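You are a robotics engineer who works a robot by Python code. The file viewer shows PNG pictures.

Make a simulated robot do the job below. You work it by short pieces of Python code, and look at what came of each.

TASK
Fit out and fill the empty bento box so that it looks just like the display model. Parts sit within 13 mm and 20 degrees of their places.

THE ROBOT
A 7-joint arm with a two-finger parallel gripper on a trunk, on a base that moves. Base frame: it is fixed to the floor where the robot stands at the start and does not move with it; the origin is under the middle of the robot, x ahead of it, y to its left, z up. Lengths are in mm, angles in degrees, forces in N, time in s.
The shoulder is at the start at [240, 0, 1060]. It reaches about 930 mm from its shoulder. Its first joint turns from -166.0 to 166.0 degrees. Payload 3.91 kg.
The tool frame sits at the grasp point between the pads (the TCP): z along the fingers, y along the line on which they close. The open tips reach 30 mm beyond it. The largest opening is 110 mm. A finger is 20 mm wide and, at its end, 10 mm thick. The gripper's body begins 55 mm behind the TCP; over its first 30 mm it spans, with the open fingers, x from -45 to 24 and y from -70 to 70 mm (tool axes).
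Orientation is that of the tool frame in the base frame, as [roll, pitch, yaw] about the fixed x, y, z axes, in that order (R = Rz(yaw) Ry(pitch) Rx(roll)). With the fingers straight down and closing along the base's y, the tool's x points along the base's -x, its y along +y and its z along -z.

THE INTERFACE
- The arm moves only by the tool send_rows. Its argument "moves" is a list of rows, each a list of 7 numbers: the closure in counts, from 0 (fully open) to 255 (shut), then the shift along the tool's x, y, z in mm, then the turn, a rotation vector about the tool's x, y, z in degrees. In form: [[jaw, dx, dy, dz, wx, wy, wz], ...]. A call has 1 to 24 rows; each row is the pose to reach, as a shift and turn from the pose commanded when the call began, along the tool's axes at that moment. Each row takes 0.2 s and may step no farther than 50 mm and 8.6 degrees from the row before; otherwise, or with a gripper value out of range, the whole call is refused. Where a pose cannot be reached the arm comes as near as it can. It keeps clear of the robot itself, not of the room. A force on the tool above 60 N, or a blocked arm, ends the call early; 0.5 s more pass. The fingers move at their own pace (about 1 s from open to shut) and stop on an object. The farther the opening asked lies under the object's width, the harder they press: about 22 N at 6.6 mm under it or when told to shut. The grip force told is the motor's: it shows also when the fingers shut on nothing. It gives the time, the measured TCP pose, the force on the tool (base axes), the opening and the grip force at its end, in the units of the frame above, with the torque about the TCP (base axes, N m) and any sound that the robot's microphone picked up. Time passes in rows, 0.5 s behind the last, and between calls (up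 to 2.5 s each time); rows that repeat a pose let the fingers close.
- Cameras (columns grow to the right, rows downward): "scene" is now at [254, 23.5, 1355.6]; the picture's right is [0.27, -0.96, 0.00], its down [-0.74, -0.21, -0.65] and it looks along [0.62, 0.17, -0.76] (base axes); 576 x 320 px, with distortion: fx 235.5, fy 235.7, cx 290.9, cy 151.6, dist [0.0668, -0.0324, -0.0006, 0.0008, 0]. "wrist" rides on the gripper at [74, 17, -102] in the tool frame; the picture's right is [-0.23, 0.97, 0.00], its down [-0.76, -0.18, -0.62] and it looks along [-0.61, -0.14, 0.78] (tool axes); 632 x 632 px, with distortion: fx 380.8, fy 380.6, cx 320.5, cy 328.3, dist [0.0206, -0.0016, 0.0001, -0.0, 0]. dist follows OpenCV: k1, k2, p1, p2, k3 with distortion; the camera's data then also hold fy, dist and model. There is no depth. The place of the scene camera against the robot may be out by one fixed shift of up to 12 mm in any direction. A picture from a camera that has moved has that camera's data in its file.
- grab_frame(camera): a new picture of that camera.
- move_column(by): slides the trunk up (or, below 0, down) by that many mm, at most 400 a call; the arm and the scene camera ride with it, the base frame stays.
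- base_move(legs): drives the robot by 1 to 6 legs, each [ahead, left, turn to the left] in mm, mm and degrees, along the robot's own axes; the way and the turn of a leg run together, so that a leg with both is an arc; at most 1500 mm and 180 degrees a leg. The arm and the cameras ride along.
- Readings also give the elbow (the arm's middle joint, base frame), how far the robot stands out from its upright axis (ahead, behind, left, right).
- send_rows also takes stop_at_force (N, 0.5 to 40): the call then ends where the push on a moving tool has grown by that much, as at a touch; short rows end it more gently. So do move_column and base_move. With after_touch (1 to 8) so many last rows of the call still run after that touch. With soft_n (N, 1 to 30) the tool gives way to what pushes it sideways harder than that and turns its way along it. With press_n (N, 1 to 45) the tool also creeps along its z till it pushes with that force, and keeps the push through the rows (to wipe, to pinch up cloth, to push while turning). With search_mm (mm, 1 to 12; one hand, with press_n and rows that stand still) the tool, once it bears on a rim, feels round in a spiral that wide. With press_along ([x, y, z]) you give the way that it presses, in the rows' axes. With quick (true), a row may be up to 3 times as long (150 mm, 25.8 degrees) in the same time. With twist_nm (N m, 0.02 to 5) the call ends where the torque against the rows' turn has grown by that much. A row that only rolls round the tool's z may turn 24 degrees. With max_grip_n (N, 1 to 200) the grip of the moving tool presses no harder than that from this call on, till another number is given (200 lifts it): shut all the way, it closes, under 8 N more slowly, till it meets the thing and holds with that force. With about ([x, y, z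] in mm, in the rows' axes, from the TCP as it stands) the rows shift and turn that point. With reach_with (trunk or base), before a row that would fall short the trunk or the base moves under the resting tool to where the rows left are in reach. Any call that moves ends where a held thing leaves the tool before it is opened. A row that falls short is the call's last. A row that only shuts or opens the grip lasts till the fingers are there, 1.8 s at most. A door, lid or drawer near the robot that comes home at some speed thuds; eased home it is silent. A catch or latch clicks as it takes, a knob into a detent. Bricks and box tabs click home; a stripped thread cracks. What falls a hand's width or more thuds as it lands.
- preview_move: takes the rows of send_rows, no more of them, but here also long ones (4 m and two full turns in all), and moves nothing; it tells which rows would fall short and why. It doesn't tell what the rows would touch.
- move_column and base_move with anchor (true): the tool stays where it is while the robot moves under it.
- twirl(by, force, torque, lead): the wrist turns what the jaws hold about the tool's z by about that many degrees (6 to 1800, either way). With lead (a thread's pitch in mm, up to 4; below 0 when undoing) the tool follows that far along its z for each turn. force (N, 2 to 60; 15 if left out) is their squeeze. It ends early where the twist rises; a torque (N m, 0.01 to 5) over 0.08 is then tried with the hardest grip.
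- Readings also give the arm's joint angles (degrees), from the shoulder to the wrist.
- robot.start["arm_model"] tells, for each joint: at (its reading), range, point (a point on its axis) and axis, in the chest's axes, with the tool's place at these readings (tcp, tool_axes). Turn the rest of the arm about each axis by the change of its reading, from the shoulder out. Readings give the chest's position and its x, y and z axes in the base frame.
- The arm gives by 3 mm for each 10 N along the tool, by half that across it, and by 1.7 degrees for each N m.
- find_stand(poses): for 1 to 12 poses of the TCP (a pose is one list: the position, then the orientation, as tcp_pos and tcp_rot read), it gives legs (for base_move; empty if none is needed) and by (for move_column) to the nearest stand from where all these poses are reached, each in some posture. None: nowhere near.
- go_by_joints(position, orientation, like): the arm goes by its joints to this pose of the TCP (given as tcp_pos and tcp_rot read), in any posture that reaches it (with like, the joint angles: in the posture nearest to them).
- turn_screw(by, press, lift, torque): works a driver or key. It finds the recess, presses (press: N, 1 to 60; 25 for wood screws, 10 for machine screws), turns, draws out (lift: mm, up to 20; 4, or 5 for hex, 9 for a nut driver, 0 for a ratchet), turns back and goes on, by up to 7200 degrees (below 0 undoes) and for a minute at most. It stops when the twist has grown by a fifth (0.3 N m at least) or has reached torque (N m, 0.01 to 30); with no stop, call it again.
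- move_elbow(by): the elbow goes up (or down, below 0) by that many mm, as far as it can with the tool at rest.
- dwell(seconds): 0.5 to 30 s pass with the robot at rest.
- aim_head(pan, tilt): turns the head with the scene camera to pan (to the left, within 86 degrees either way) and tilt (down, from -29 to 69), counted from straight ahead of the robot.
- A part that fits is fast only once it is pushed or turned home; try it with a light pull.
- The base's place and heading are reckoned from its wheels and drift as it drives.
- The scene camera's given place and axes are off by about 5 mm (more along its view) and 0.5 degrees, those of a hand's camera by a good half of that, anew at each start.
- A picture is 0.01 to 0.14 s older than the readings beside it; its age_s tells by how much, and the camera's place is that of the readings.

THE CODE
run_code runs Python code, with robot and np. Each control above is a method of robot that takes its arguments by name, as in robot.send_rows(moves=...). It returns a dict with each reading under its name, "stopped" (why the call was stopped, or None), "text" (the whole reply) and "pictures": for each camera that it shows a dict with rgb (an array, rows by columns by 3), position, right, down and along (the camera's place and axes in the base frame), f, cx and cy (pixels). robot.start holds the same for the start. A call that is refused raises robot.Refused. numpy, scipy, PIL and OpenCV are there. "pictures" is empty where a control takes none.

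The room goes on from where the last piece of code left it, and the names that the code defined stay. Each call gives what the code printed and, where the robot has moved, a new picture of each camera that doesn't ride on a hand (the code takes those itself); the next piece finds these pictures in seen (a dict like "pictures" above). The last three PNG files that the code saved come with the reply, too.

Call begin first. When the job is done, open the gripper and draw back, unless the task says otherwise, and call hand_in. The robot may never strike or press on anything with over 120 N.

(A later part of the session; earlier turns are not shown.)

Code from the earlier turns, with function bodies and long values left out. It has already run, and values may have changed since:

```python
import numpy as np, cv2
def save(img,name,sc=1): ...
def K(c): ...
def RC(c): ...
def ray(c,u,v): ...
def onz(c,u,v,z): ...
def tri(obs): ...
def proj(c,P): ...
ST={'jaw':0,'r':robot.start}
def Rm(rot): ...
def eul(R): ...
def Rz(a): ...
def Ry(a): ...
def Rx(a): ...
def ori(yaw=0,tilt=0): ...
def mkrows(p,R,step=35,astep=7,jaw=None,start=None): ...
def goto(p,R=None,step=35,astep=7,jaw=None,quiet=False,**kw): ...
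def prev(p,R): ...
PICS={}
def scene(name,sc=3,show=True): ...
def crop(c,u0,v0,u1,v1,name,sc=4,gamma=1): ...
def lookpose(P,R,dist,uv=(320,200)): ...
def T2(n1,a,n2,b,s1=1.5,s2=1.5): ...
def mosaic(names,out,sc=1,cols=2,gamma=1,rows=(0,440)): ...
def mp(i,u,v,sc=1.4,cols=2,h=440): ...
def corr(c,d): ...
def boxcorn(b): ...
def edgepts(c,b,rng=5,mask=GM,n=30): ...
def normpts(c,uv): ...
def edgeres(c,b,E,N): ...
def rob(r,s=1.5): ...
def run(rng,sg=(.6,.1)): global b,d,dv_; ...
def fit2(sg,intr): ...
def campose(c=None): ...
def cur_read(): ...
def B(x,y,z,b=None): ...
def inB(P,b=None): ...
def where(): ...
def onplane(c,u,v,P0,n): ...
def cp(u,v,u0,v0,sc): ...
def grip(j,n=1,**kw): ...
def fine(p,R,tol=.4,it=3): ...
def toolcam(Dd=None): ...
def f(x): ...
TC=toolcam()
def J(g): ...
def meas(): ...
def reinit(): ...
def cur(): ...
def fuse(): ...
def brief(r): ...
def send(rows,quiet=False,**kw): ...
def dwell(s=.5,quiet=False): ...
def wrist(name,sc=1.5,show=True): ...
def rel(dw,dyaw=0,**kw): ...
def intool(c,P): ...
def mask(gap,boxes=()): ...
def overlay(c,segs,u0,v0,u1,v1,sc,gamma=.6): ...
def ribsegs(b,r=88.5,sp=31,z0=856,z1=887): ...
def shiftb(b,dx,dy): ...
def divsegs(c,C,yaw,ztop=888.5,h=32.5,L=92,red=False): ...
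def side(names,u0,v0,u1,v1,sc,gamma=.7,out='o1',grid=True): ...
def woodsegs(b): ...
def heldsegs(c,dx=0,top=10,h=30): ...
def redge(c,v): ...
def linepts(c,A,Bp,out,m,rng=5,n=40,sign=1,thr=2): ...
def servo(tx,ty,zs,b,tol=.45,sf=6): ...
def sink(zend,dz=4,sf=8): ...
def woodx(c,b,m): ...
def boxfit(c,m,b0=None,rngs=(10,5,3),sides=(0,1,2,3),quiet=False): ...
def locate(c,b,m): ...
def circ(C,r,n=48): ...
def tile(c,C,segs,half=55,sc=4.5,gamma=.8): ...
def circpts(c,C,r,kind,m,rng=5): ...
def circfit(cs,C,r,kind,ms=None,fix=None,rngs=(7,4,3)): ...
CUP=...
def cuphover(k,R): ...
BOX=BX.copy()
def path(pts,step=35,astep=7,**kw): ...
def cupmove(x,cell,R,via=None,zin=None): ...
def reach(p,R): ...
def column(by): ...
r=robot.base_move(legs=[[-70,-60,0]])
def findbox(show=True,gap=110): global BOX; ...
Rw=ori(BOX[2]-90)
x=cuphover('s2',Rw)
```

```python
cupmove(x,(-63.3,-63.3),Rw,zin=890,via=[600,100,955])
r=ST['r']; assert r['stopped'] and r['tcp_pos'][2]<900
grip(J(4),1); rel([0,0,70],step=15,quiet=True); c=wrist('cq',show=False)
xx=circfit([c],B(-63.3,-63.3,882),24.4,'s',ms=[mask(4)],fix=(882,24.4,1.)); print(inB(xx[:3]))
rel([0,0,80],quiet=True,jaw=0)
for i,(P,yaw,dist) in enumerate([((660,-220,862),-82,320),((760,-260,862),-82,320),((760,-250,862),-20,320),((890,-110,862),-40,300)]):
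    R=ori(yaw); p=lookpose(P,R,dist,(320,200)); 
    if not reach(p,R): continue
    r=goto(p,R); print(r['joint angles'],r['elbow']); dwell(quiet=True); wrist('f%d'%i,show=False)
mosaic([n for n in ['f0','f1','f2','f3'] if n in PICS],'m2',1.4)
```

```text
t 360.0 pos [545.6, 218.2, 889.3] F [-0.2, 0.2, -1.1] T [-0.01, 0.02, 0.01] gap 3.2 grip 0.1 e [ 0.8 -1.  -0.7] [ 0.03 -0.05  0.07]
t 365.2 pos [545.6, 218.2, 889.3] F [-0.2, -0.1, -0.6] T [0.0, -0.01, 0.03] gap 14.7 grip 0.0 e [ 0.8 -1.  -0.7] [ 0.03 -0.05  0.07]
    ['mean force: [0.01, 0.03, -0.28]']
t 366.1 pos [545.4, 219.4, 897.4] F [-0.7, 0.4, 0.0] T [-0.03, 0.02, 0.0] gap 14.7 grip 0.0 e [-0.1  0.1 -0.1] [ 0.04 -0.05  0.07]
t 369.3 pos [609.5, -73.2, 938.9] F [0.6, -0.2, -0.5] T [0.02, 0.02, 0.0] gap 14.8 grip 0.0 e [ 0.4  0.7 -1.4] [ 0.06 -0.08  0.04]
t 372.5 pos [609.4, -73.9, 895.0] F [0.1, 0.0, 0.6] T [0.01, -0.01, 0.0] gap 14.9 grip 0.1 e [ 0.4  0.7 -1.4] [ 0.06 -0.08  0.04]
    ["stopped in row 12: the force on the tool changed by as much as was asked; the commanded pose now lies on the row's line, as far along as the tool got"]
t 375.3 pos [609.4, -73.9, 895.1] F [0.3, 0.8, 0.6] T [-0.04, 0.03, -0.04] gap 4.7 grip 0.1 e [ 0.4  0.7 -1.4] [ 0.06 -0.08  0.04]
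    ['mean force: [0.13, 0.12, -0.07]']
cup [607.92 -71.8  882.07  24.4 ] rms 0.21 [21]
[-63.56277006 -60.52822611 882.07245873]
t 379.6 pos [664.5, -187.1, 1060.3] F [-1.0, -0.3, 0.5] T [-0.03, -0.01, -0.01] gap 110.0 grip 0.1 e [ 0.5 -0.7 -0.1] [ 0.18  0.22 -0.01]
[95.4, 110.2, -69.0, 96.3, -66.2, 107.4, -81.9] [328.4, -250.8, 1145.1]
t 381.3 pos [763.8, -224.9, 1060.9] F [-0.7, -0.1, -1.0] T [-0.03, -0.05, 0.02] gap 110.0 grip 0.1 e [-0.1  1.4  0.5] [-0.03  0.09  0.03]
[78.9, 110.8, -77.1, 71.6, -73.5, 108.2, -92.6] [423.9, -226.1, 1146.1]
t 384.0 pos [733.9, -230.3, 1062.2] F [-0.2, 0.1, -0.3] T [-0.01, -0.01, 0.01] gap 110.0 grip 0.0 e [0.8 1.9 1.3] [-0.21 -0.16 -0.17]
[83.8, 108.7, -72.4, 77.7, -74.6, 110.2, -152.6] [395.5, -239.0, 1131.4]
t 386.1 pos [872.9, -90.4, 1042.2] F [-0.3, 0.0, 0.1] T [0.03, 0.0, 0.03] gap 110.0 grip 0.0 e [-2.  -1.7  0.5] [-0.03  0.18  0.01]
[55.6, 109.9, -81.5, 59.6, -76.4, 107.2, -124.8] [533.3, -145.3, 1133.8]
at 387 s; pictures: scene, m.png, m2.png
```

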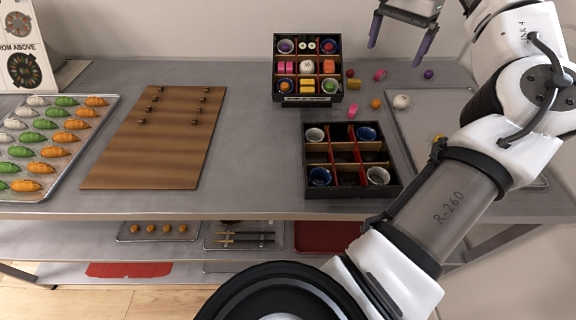

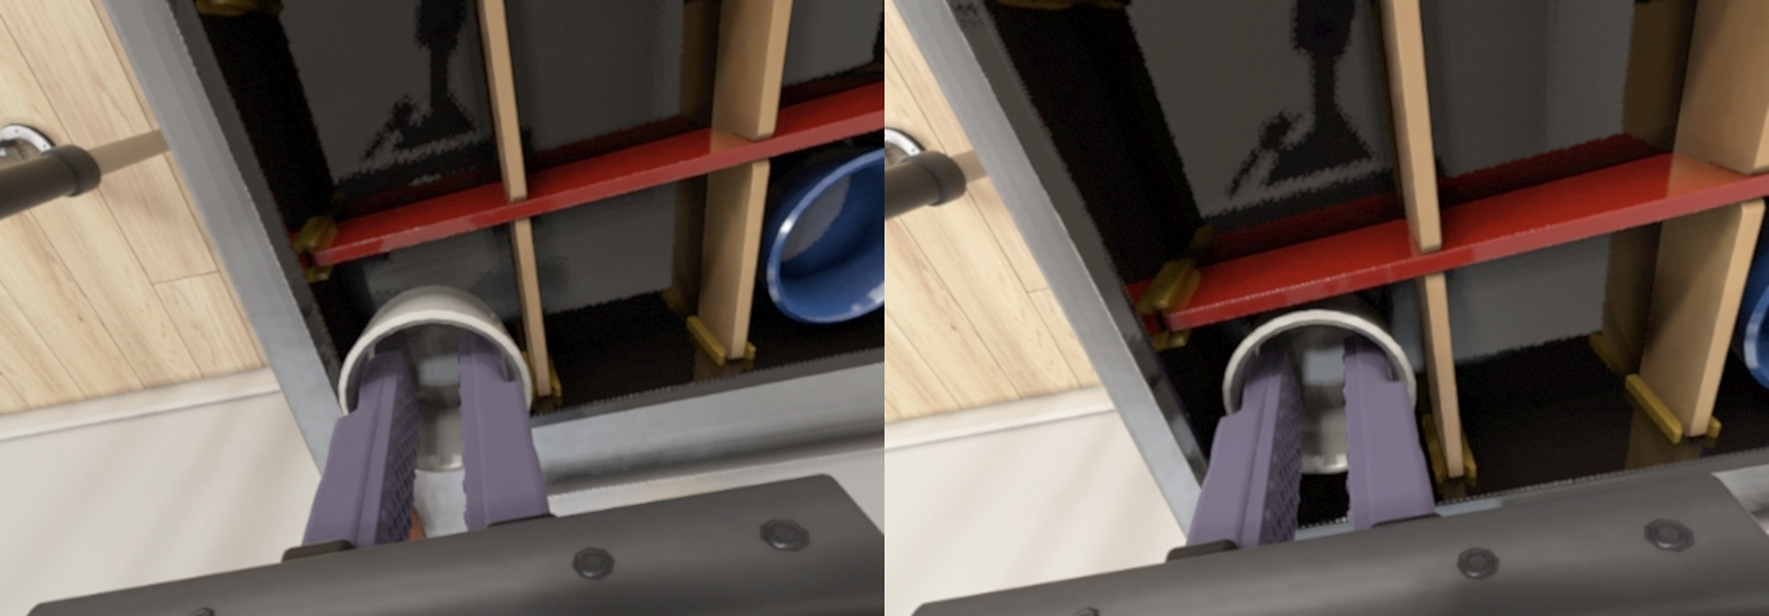

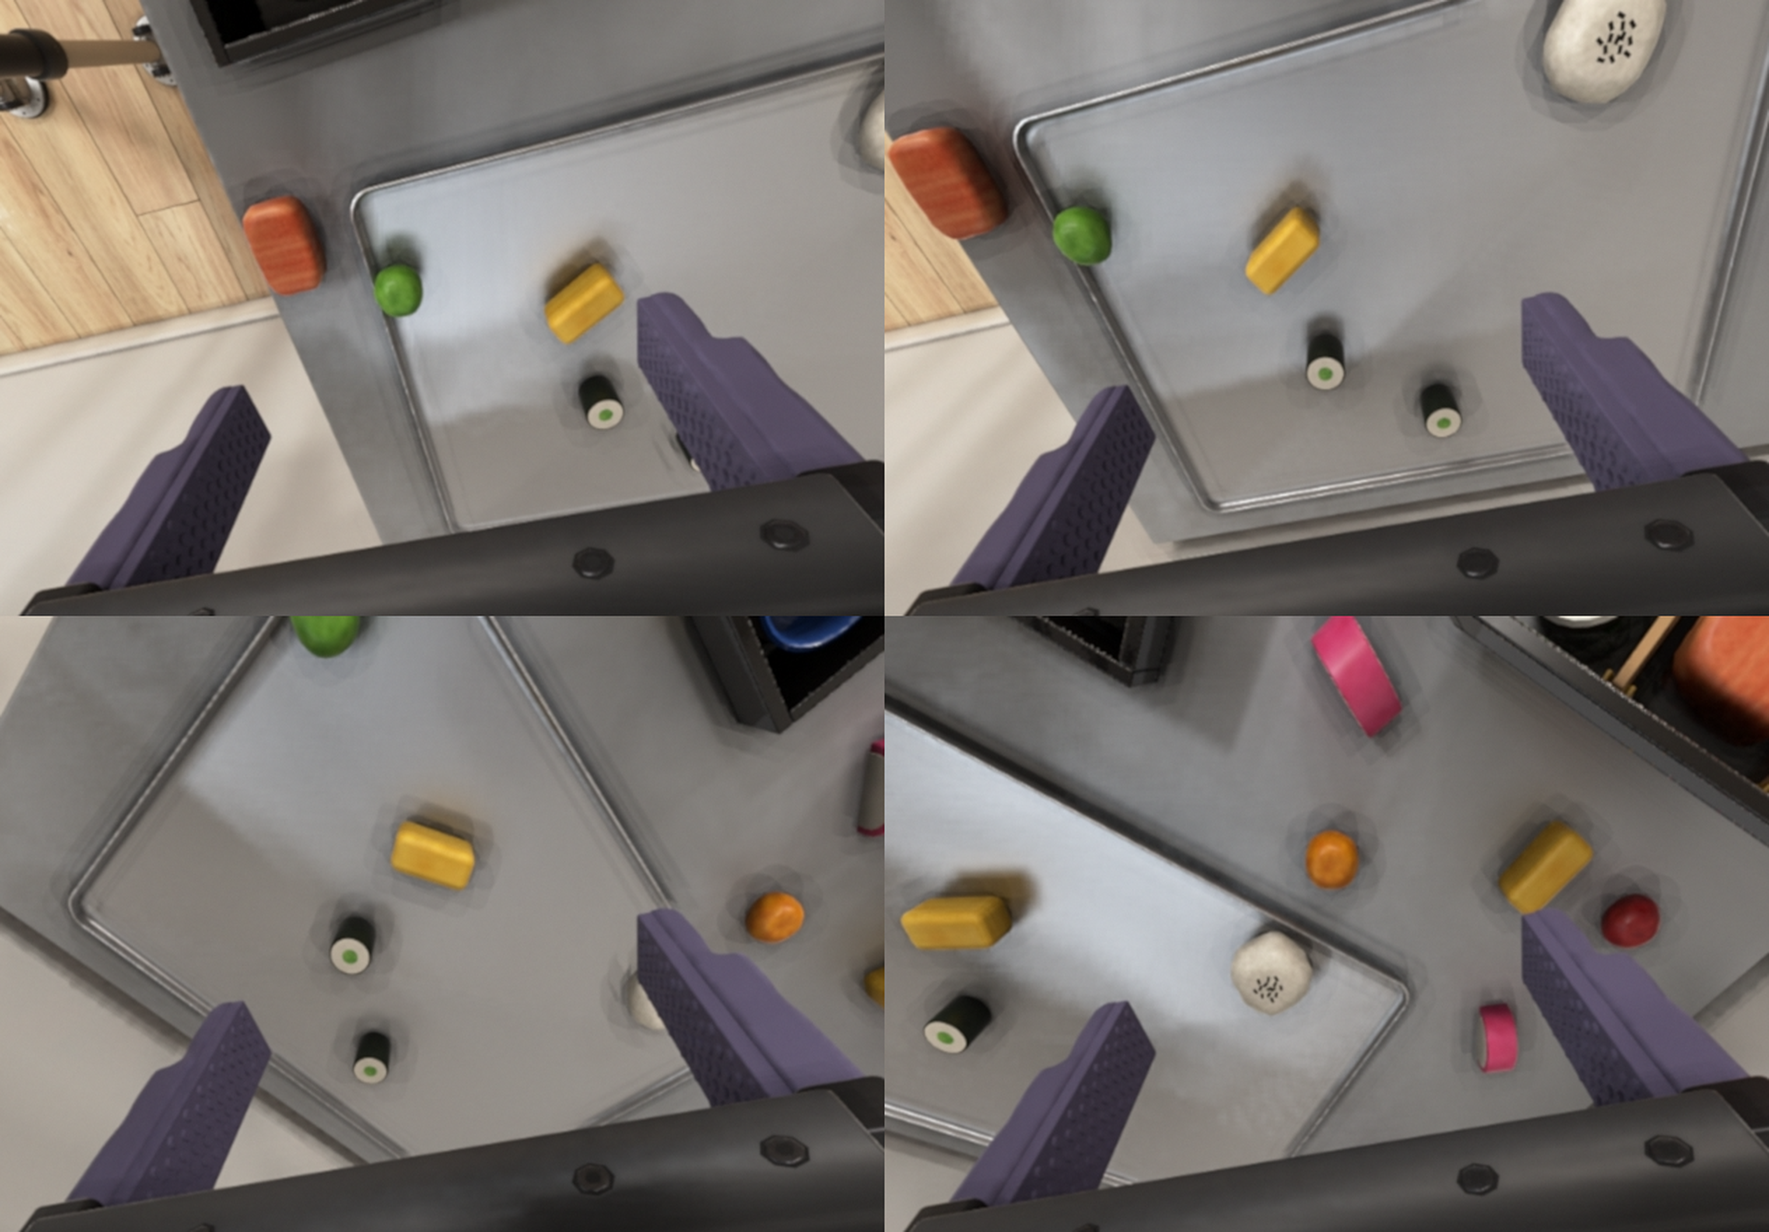

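```python
food={'salmon':[(0,284,244),(1,946,182)],'green':[(0,398,290),(1,1082,236)],'tam1':[(0,584,303),(1,1282,250),(2,432,854),(3,956,922)],'mak1':[(0,605,414),(1,1325,373),(2,350,956),(3,945,1037)],'mak2':[(1,1443,423),(2,370,1070)],'sesame':[(1,1617,38),(3,1268,989)],'orange':[(2,775,916),(3,1331,859)]}
FD={}
for k,o in food.items():
    P,e=tri([(PICS['f%d'%i],)+mp(i,u,v) for i,u,v in o]); FD[k]=P; print(k,P,e)
for k,uv in {'kam1':(1357,676),'tam2':(1546,867),'red':(1630,920),'kam2':(1497,1038),'rice':(1272,971)}.items():
    FD[k]=onz(PICS['f3'],*mp(3,*uv),863); print(k,FD[k].round(1))
def grid(C,z,n=3,s=10):
    segs=[]
    for i in range(-n,n+1):
        segs.append(([[C[0]+i*s,C[1]+t,z] for t in (-n*s,n*s)],(0,255,255) if i else (255,0,0)))
        segs.append(([[C[0]+t,C[1]+i*s,z] for t in (-n*s,n*s)],(0,255,255) if i else (0,255,0)))
    return segs
def topview(c,C,z,half=40,ppm=5,yaw=0,gamma=.8,g=10):
    # rectified view on plane z: up = +x (turned by yaw), left = +y
    s=(np.arange(int(2*half*ppm))+.5)/ppm-half; U,V=np.meshgrid(s,s)
    P=np.c_[-V.ravel(),-U.ravel(),0*U.ravel()]@Rz(yaw).T+[C[0],C[1],z]
    q=proj(c,P).reshape(len(s),len(s),2).astype(np.float32)
    im=cv2.remap((255*(c['rgb']/255.)**gamma).astype(np.uint8),q[...,0],q[...,1],cv2.INTER_CUBIC)
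    if g:
        for t in np.arange(-(half//g)*g,half,g):
            i=int((t+half)*ppm); col=(255,0,0) if t==0 else (0,255,255); im[i,::5]=col; im[::5,i]=col
    return im
r1=[topview(PICS[n],FD[k],z,ppm=4.4) for n,k,z in [('f0','salmon',868),('f1','green',865),('f1','tam1',873),('f1','rice',866),('f1','mak1',884)]]
r2=[topview(PICS[n],FD[k],z,ppm=4.4) for n,k,z in [('f1','salmon',868),('f0','green',865),('f2','tam1',873),('f3','rice',866),('f2','mak1',884)]]
r3=[topview(PICS[n],FD[k],z,ppm=4.4) for n,k,z in [('f3','kam1',862),('f3','orange',862),('f3','tam2',870),('f3','red',862),('f3','kam2',862)]]
save(np.vstack([np.hstack(r1),np.hstack(r2),np.hstack(r3)]),'o1.png')
```

```text
salmon [ 578.2 -193.4  868.1] [1.0, 1.0]
green [ 635.4 -223.2  869.4] [1.0, 1.0]
tam1 [ 739.5 -240.5  867.5] [1.8, 1.2, 1.1, 0.5]
mak1 [ 756.2 -309.9  880.7] [0.6, 1.3, 0.2, 0.7]
mak2 [ 826.4 -350.5  884.7] [0.6, 0.6]
sesame [ 890.9 -165.8  882.7] [0.8, 0.8]
orange [881.3 -93.8 859.8] [1.1, 1.1]
kam1 [846.  -27.9 863. ]
tam2 [972.9 -30.6 863. ]
red [1032.6  -21.6  863. ]
kam2 [1033.5 -118.8  863. ]
rice [ 891.7 -165.1  863. ]
at 387 s; pictures: o1.png
```

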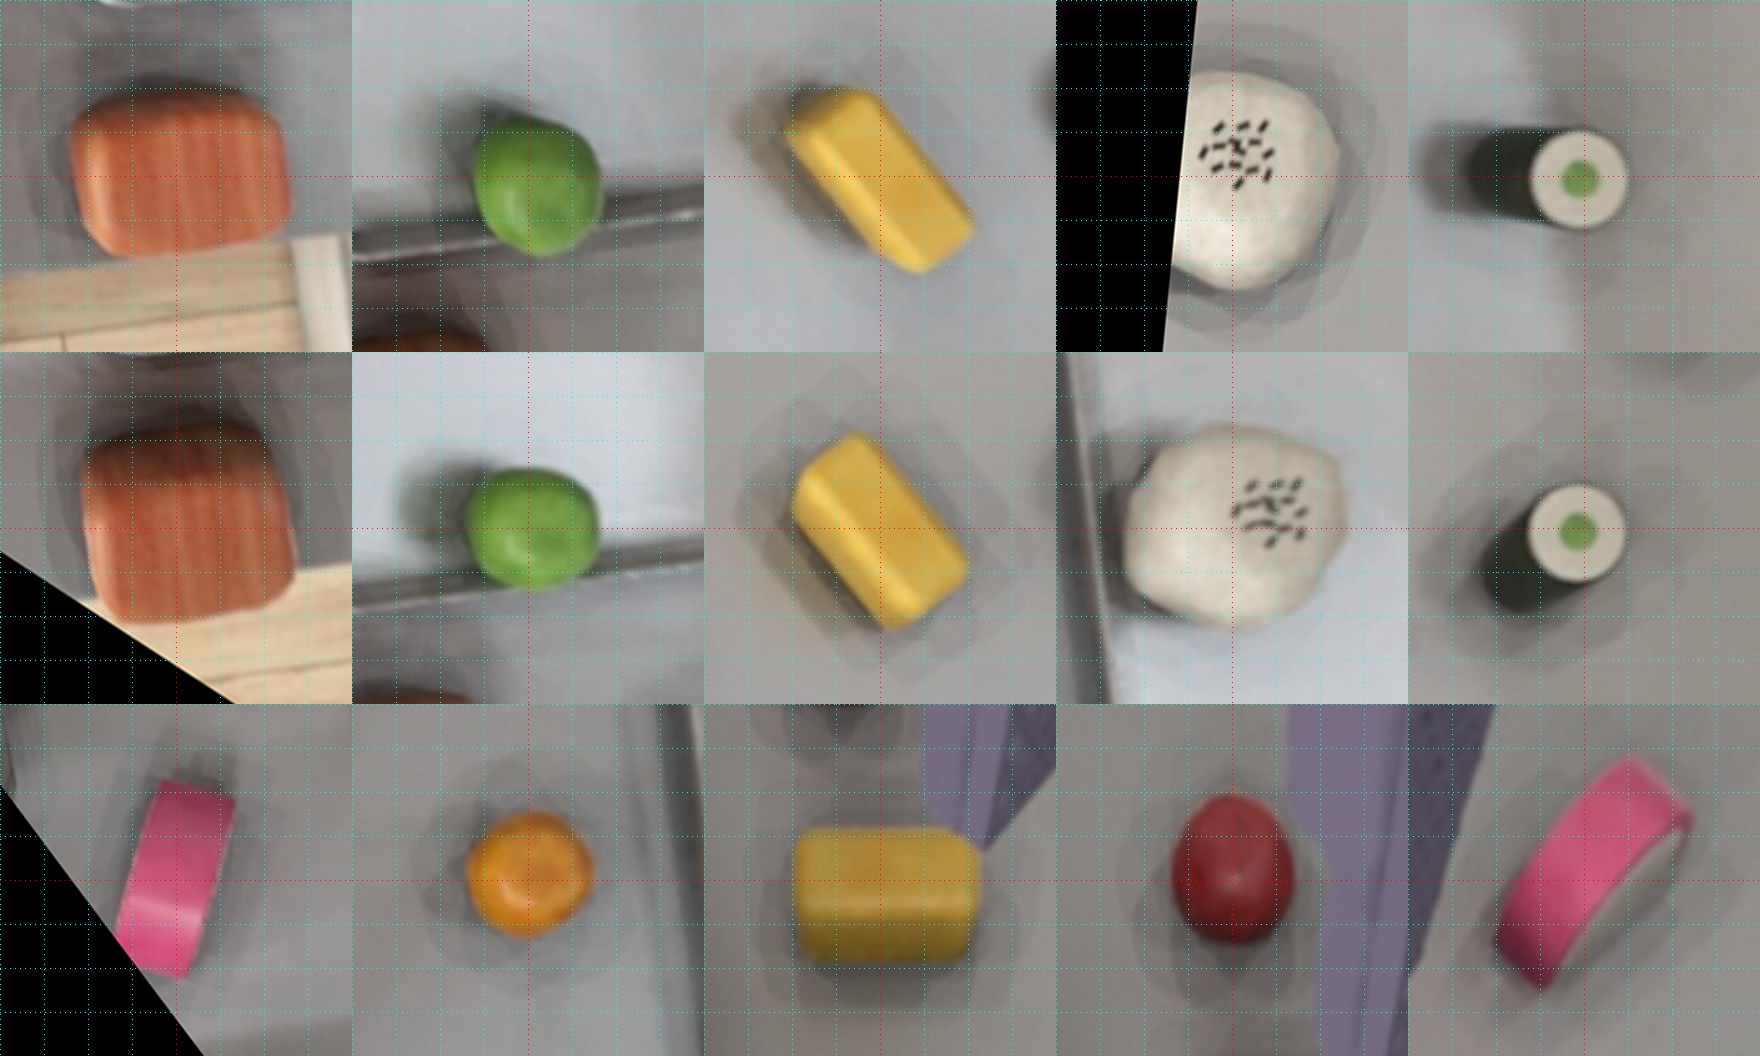

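```python
def hsvmask(c,kind):
    h=cv2.cvtColor(cv2.GaussianBlur(c['rgb'],(3,3),0),cv2.COLOR_RGB2HSV).astype(int); H,S_,V=h[...,0],h[...,1],h[...,2]
    return {'green':(H>32)&(H<75)&(S_>80)&(V>45),'yellow':(H>14)&(H<32)&(S_>130)&(V>45),'orange':(H>7)&(H<23)&(S_>150)&(V>45),
            'red':((H<8)|(H>170))&(S_>110)&(V>25),'pink':(H>155)&(S_>90)&(V>50),'purple':(H>128)&(H<156)&(S_>115)&(V>25),'salmon':(H<14)&(S_>110)&(V>45)}[kind]
def blob(c,P,kind,rad=60):
    m=hsvmask(c,kind).astype(np.uint8); m=cv2.morphologyEx(m,cv2.MORPH_OPEN,np.ones((2,2),np.uint8)); q=proj(c,P)[0]
    n,lab,st,cen=cv2.connectedComponentsWithStats(m); best=[i for i in range(1,n) if st[i,4]>15]
    i=min(best,key=lambda i:np.linalg.norm(cen[i]-q)); assert np.linalg.norm(cen[i]-q)<rad
    cnt=cv2.convexHull(np.argwhere(lab==i)[:,::-1].astype(np.int32)); M=cv2.moments(cnt)
    return np.array([M['m10']/M['m00'],M['m01']/M['m00']])-.5,cnt
def hover(P,R,gap,z=950,name='h',zt=1010):
    p,_=cur()
    if p[2]<zt-1 and np.linalg.norm(p[:2]-P[:2])>15: goto([p[0],p[1],zt],quiet=True)
    assert reach([P[0],P[1],zt],R)
    goto([P[0],P[1],zt],R,jaw=J(gap),quiet=True); wrist(name+'0',show=False); goto([P[0],P[1],z],R); return wrist(name+'1',show=False)
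Rw=ori(BOX[2]-90)
c=hover(FD['mak1'],Rw,45,945,'m1')
ob=[(PICS[n],*blob(PICS[n],FD['mak1'],'green')[0]) for n in ('f0','f1','f2','f3','m10','m11')]
P,e=tri(ob); print(P,e); Pm=onz(c,*ob[-1][1:],P[2]); print(Pm, intool(c,Pm))
crop('m11',150,100,490,400,'c1',3)
```

```text
t 389.4 pos [758.1, -309.8, 945.7] F [-0.5, -0.8, -0.2] T [-0.02, 0.01, -0.04] gap 45.2 grip 0.0 e [1.4 0.3 0.2] [ 0.12  0.04 -0.19]
[ 756.3 -310.2  881.6] [1.1, 0.9, 0.5, 1.5, 0.0, 1.9]
[ 754.42175913 -310.61198319  881.6       ] [-0.42909115 -1.98922475 63.41996752]
at 389 s; pictures: scene, c1.png
```

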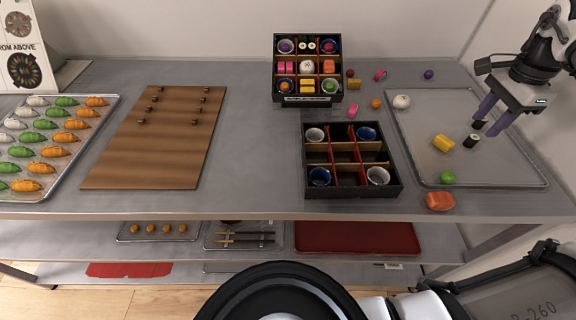

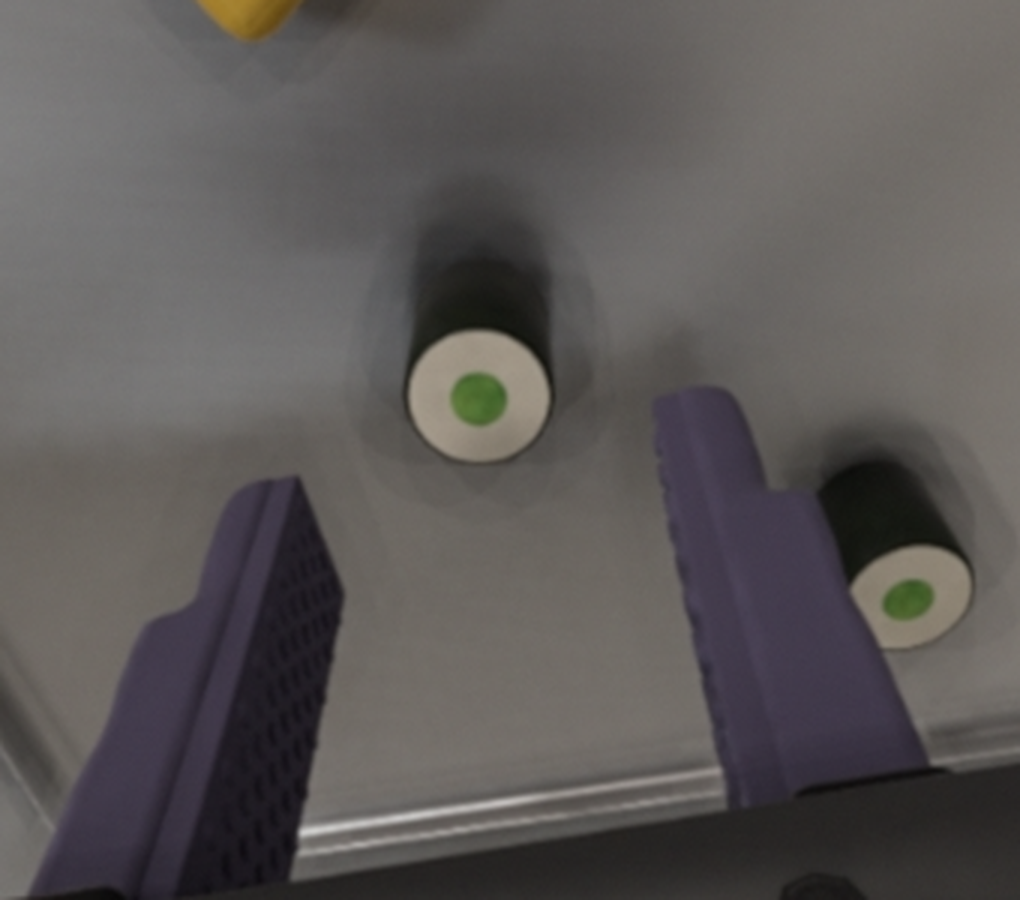

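```python
r=goto([Pm[0],Pm[1],896],Rw,step=12,jaw=J(36)); c=wrist('g1',show=False)
q=blob(c,Pm,'green')[0]; e=intool(c,onz(c,*q,882)); print(e)
if np.abs(e[:2]).max()>1: rel(Rw@np.array([e[0],e[1],0]))
r=grip(255,3,max_grip_n=6); 
rel([0,0,12],step=4); c=wrist('g2'); print(onplane(TC,*blob(c,Pm+[0,0,12],'green')[0],[0,0,14],np.array([0,0,1.])))
```

```text
t 390.8 pos [755.0, -310.3, 895.0] F [0.3, 0.0, 0.1] T [-0.03, 0.0, 0.0] gap 36.3 grip 0.1 e [ 0.2  0.4 -1.1] [ 0.04  0.   -0.17]
[-0.51357272  1.17189975 13.9115822 ]
t 391.4 pos [755.2, -310.8, 896.6] F [0.2, -0.4, -0.5] T [0.01, -0.03, 0.02] gap 36.3 grip 0.0 e [-0.5 -0.2  0.3] [ 0.08 -0.05 -0.15]
t 393.1 pos [755.2, -310.8, 896.5] F [0.8, 0.1, 0.3] T [0.02, -0.03, 0.0] gap 23.3 grip 4.1 e [-0.5 -0.2  0.3] [ 0.08 -0.05 -0.15]
    ['mean force: [-0.04, 0.02, 0.05]']
t 394.2 pos [756.1, -311.0, 907.4] F [0.5, 0.5, -0.2] T [0.0, 0.0, 0.03] gap 23.3 grip 4.6 e [ 0.6  0.2 -0.3] [ 0.04 -0.04 -0.16]
[ 1.06962681 -0.31773447 14.        ]
at 394 s; pictures: scene, g2.png
```

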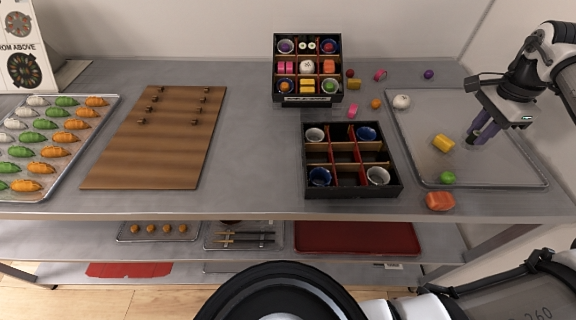

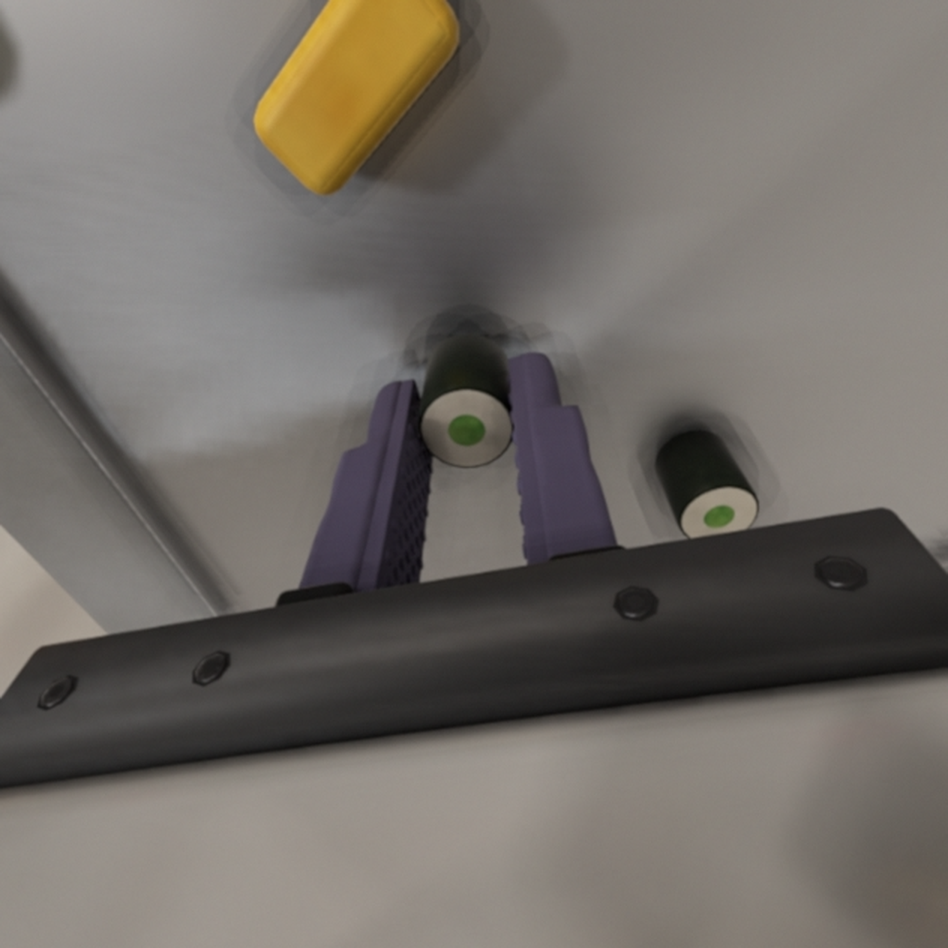

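```python
def gridsegs(b):
    segs=[]
    for s_ in (-1,1):
        for t in (-1.85,1.85):
            segs.append(([B(s_*31+t,y,887,b) for y in np.linspace(-92,92,20)],(0,255,255)))
            segs.append(([B(y,s_*31+t,887,b) for y in np.linspace(-92,92,20)],(0,255,255)))
    for h in (99.4,94):
        for k in range(4): segs.append(([B(*(Rz(90*k)@np.array((h,t,b[5]))),b=b) for t in np.linspace(-h,h,20)],(255,255,0)))
    def clip(S,c): return S
    return segs
def carry(xy,R,zh,zt=975,via=None):
    p,R0_=cur()
    goto([p[0],p[1],zt],R0_,step=25,quiet=True)
    if via is not None: goto([*via,zt],R,quiet=True,step=30,astep=6)
    goto(B(*xy,zt),R,quiet=True,step=30,astep=6); r=goto(B(*xy,zh),R,step=15); c=wrist('pl',show=False)
    save(overlay(c,gridsegs(BOX),130,80,500,400,3.5,.7),'o2.png'); return c
carry((63.3,13.7-1),Rw,940)
r=goto(B(63.3,12.7,895),Rw,step=3,stop_at_force=3); wrist('pl2')
```

```text
t 399.1 pos [720.8, 22.5, 938.8] F [-0.3, -1.4, -0.9] T [-0.02, 0.04, 0.0] gap 23.3 grip 4.6 e [-0.6  1.5 -1.1] [ 0.03 -0.1  -0.14]
t 402.8 pos [720.2, 21.1, 897.9] F [-0.6, 0.4, 0.1] T [0.0, -0.02, -0.02] gap 23.3 grip 4.3 e [-0.6  1.5 -1.1] [ 0.03 -0.1  -0.14]
    ["stopped in row 15: the force on the tool changed by as much as was asked; the commanded pose now lies on the row's line, as far along as the tool got"]
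at 403 s; pictures: scene, o2.png, pl2.png
```

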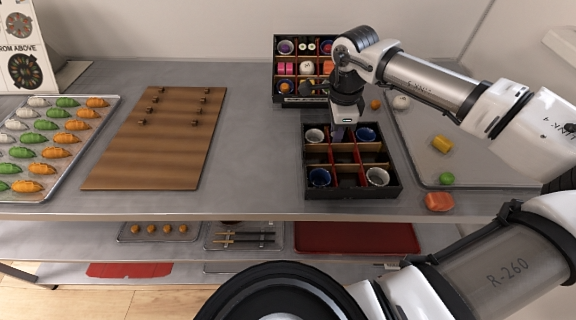

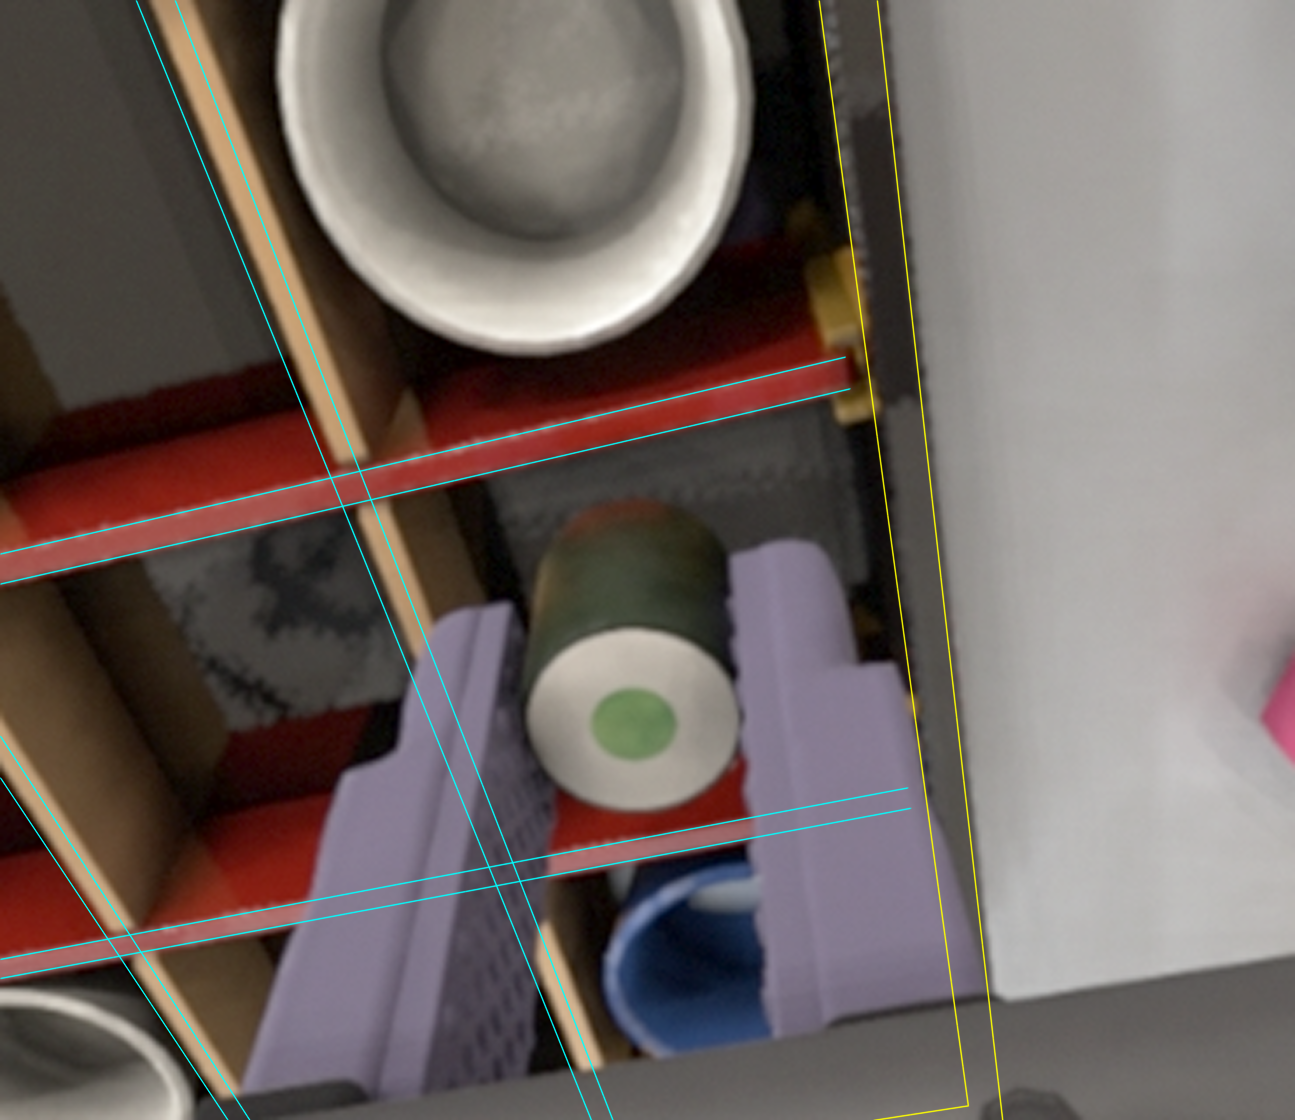

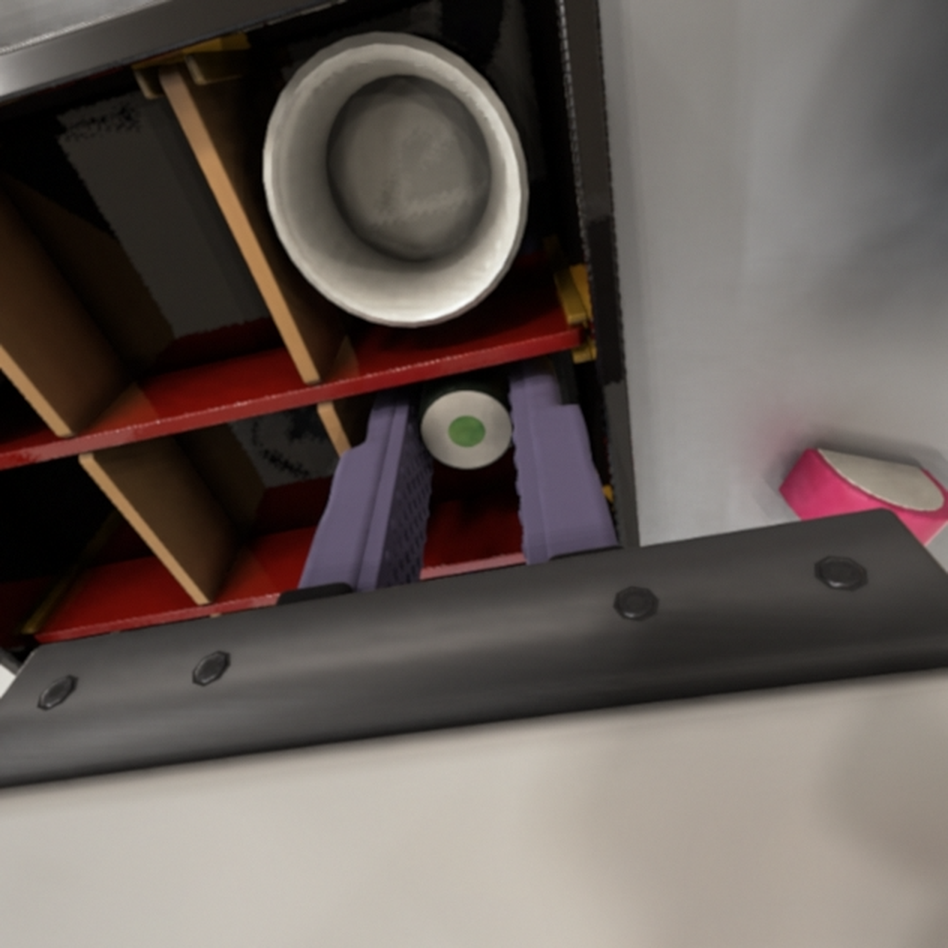

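```python
def release(extra=4,up=60):
    g=ST['r']['finger_gap']; r=grip(J(g+extra),2); rel([0,0,16],step=4,quiet=True); rel([0,0,up-16],step=15,quiet=True); return wrist('rl',show=False)
c=release(5); Pq=inB(onz(c,*blob(c,B(63,13,884),'green')[0],884.5)); print('maki1 at',Pq); crop('rl',130,80,500,400,'c2',2.5,.7)
c=hover(FD['mak2'],Rw,40,945,'m2'); q=blob(c,FD['mak2'],'green')[0]; Pm=onz(c,*q,882); print(Pm,intool(c,Pm))
r=goto([Pm[0],Pm[1],896],Rw,step=12); c=wrist('g1',show=False)
q=blob(c,Pm,'green')[0]; e=intool(c,onz(c,*q,882)); print(e)
if np.abs(e[:2]).max()>1: rel(Rw@np.array([e[0],e[1],0]))
r=grip(255,3,max_grip_n=6); 
rel([0,0,12],step=4); c=wrist('g2'); ih=onplane(TC,*blob(c,Pm+[0,0,12],'green')[0],[0,0,14],np.array([0,0,1.])); print(ih)
```

```text
t 403.5 pos [720.2, 21.1, 897.9] F [0.0, 0.6, 0.3] T [-0.03, 0.01, -0.01] gap 28.0 grip 0.1 e [-0.6  1.5 -1.1] [ 0.03 -0.1  -0.14]
    ['mean force: [-0.1, -0.38, 0.19]']
maki1 at [ 62.61588706  14.80953602 884.5       ]
t 410.8 pos [827.3, -349.3, 943.3] F [1.3, 1.2, -0.6] T [-0.02, 0.0, -0.03] gap 40.6 grip 0.0 e [ 0.7  0.5 -1.4] [-0.02 -0.06  0.16]
[ 827.03965131 -353.21146291  882.        ] [-2.82228175  0.08921494 62.84888888]
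t 412.1 pos [828.3, -354.4, 895.0] F [-0.5, 0.1, 0.4] T [0.0, 0.02, 0.0] gap 40.6 grip 0.0 e [ 0.6 -1.3 -0.6] [ 0.01 -0.04  0.21]
[ 0.98101818 -0.04230092 13.93594345]
t 414.3 pos [828.2, -354.3, 895.0] F [0.1, 0.2, 0.6] T [-0.01, -0.03, -0.02] gap 23.6 grip 6.0 e [ 0.6 -1.3 -0.6] [ 0.01 -0.04  0.21]
    ['mean force: [-0.08, -0.02, 0.06]']
t 415.5 pos [827.3, -352.6, 907.6] F [1.2, 0.2, 0.1] T [0.0, -0.01, 0.0] gap 23.6 grip 5.9 e [0.3 0.3 0.1] [ 0.   -0.06  0.19]
[ 0.85151364 -0.33244131 14.        ]
at 415 s; pictures: scene, c2.png, g2.png
```

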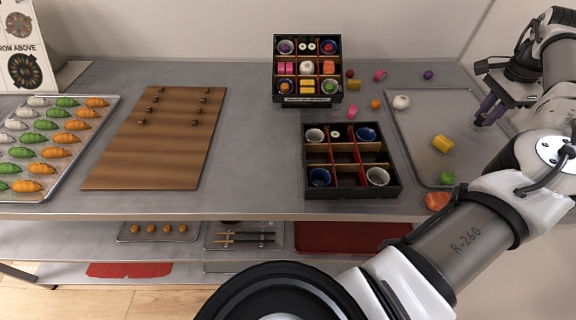

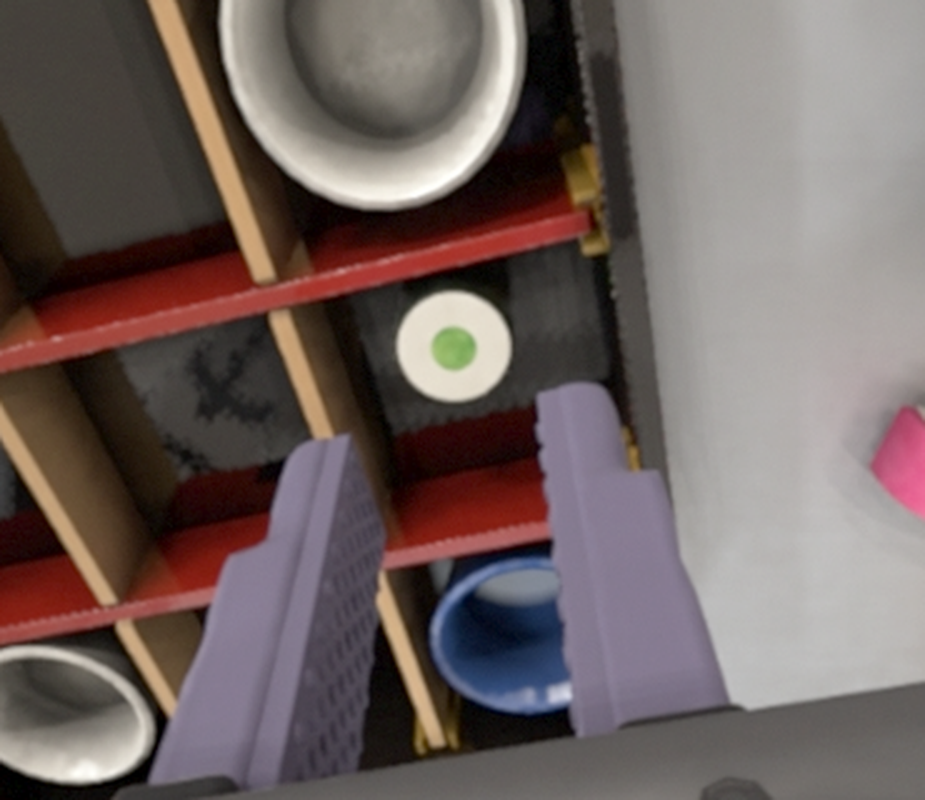

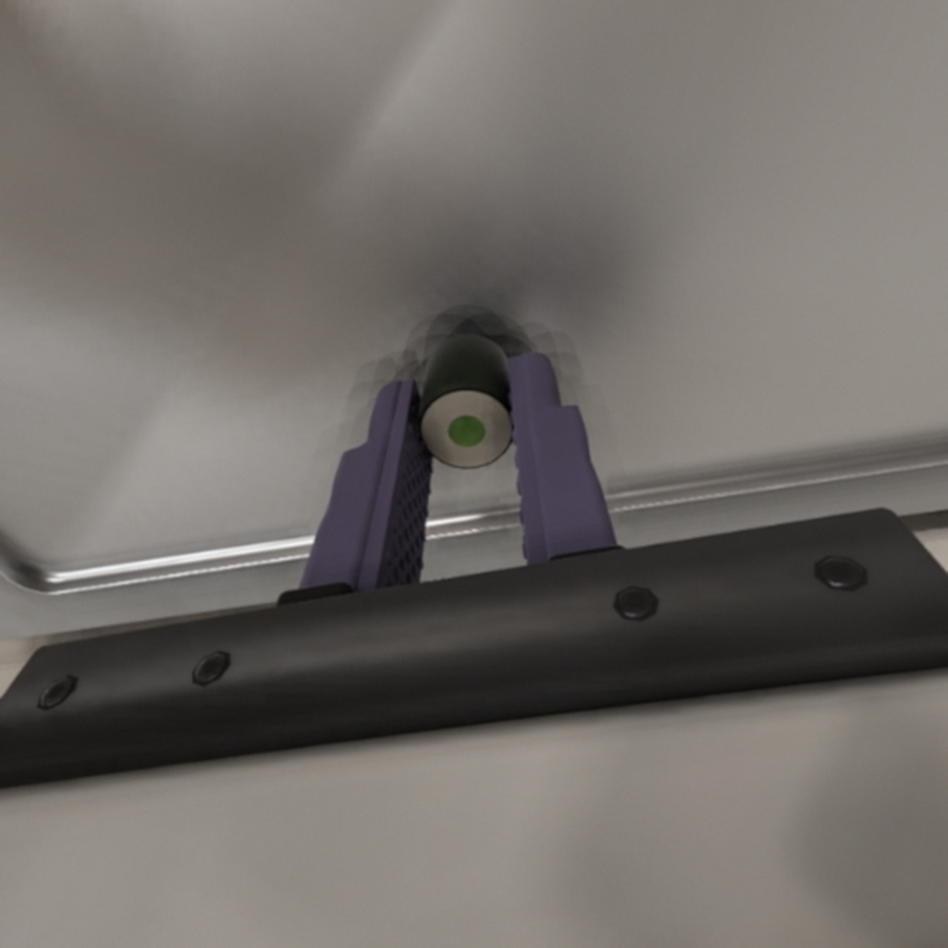

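```python
c=carry((64,-14.4),Rw,940)
r=goto(B(64,-14.4,894),Rw,step=3,stop_at_force=3); assert r['stopped'] and r['tcp_pos'][2]<900.5
c=release(5); 
for y in (14,-14): print(inB(onz(c,*blob(c,B(63,y,884),'green')[0],884.5)))
crop('rl',130,80,500,400,'c2',2.5,.7)
# salmon: long axis about 98 deg
Rs=ori(-82); c=hover(FD['salmon'],Rs,60,945,'sa')
save(np.hstack([topview(PICS[n],FD['salmon'],866,ppm=8,yaw=8) for n in ('sa0','sa1')]),'o1.png')
```

```text
t 420.5 pos [727.3, -4.8, 940.5] F [-1.1, -0.8, -0.4] T [0.0, -0.01, -0.01] gap 23.6 grip 6.6 e [ 0.7  0.8 -0.1] [ 0.02 -0.02  0.16]
t 424.3 pos [728.4, -5.8, 897.2] F [0.5, -0.3, 0.8] T [0.01, -0.02, -0.01] gap 23.6 grip 5.8 e [ 0.7  0.8 -0.1] [ 0.02 -0.02  0.16]
    ["stopped in row 16: the force on the tool changed by as much as was asked; the commanded pose now lies on the row's line, as far along as the tool got"]
t 425.0 pos [728.4, -5.8, 897.2] F [-0.3, -0.7, 0.3] T [0.0, 0.02, 0.0] gap 28.1 grip 0.1 e [ 0.7  0.8 -0.1] [ 0.02 -0.02  0.16]
    ['mean force: [-0.24, 0.01, 0.12]']
[ 63.0701887   14.29943581 884.5       ]
[ 65.92746555 -13.05625715 884.5       ]
t 430.9 pos [577.6, -193.3, 945.8] F [-0.2, 0.0, 0.9] T [0.01, 0.01, 0.01] gap 60.5 grip 0.1 e [-0.4  0.1  0.8] [0.19 0.02 0.25]
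at 431 s; pictures: scene, o2.png, c2.png, o1.png
```

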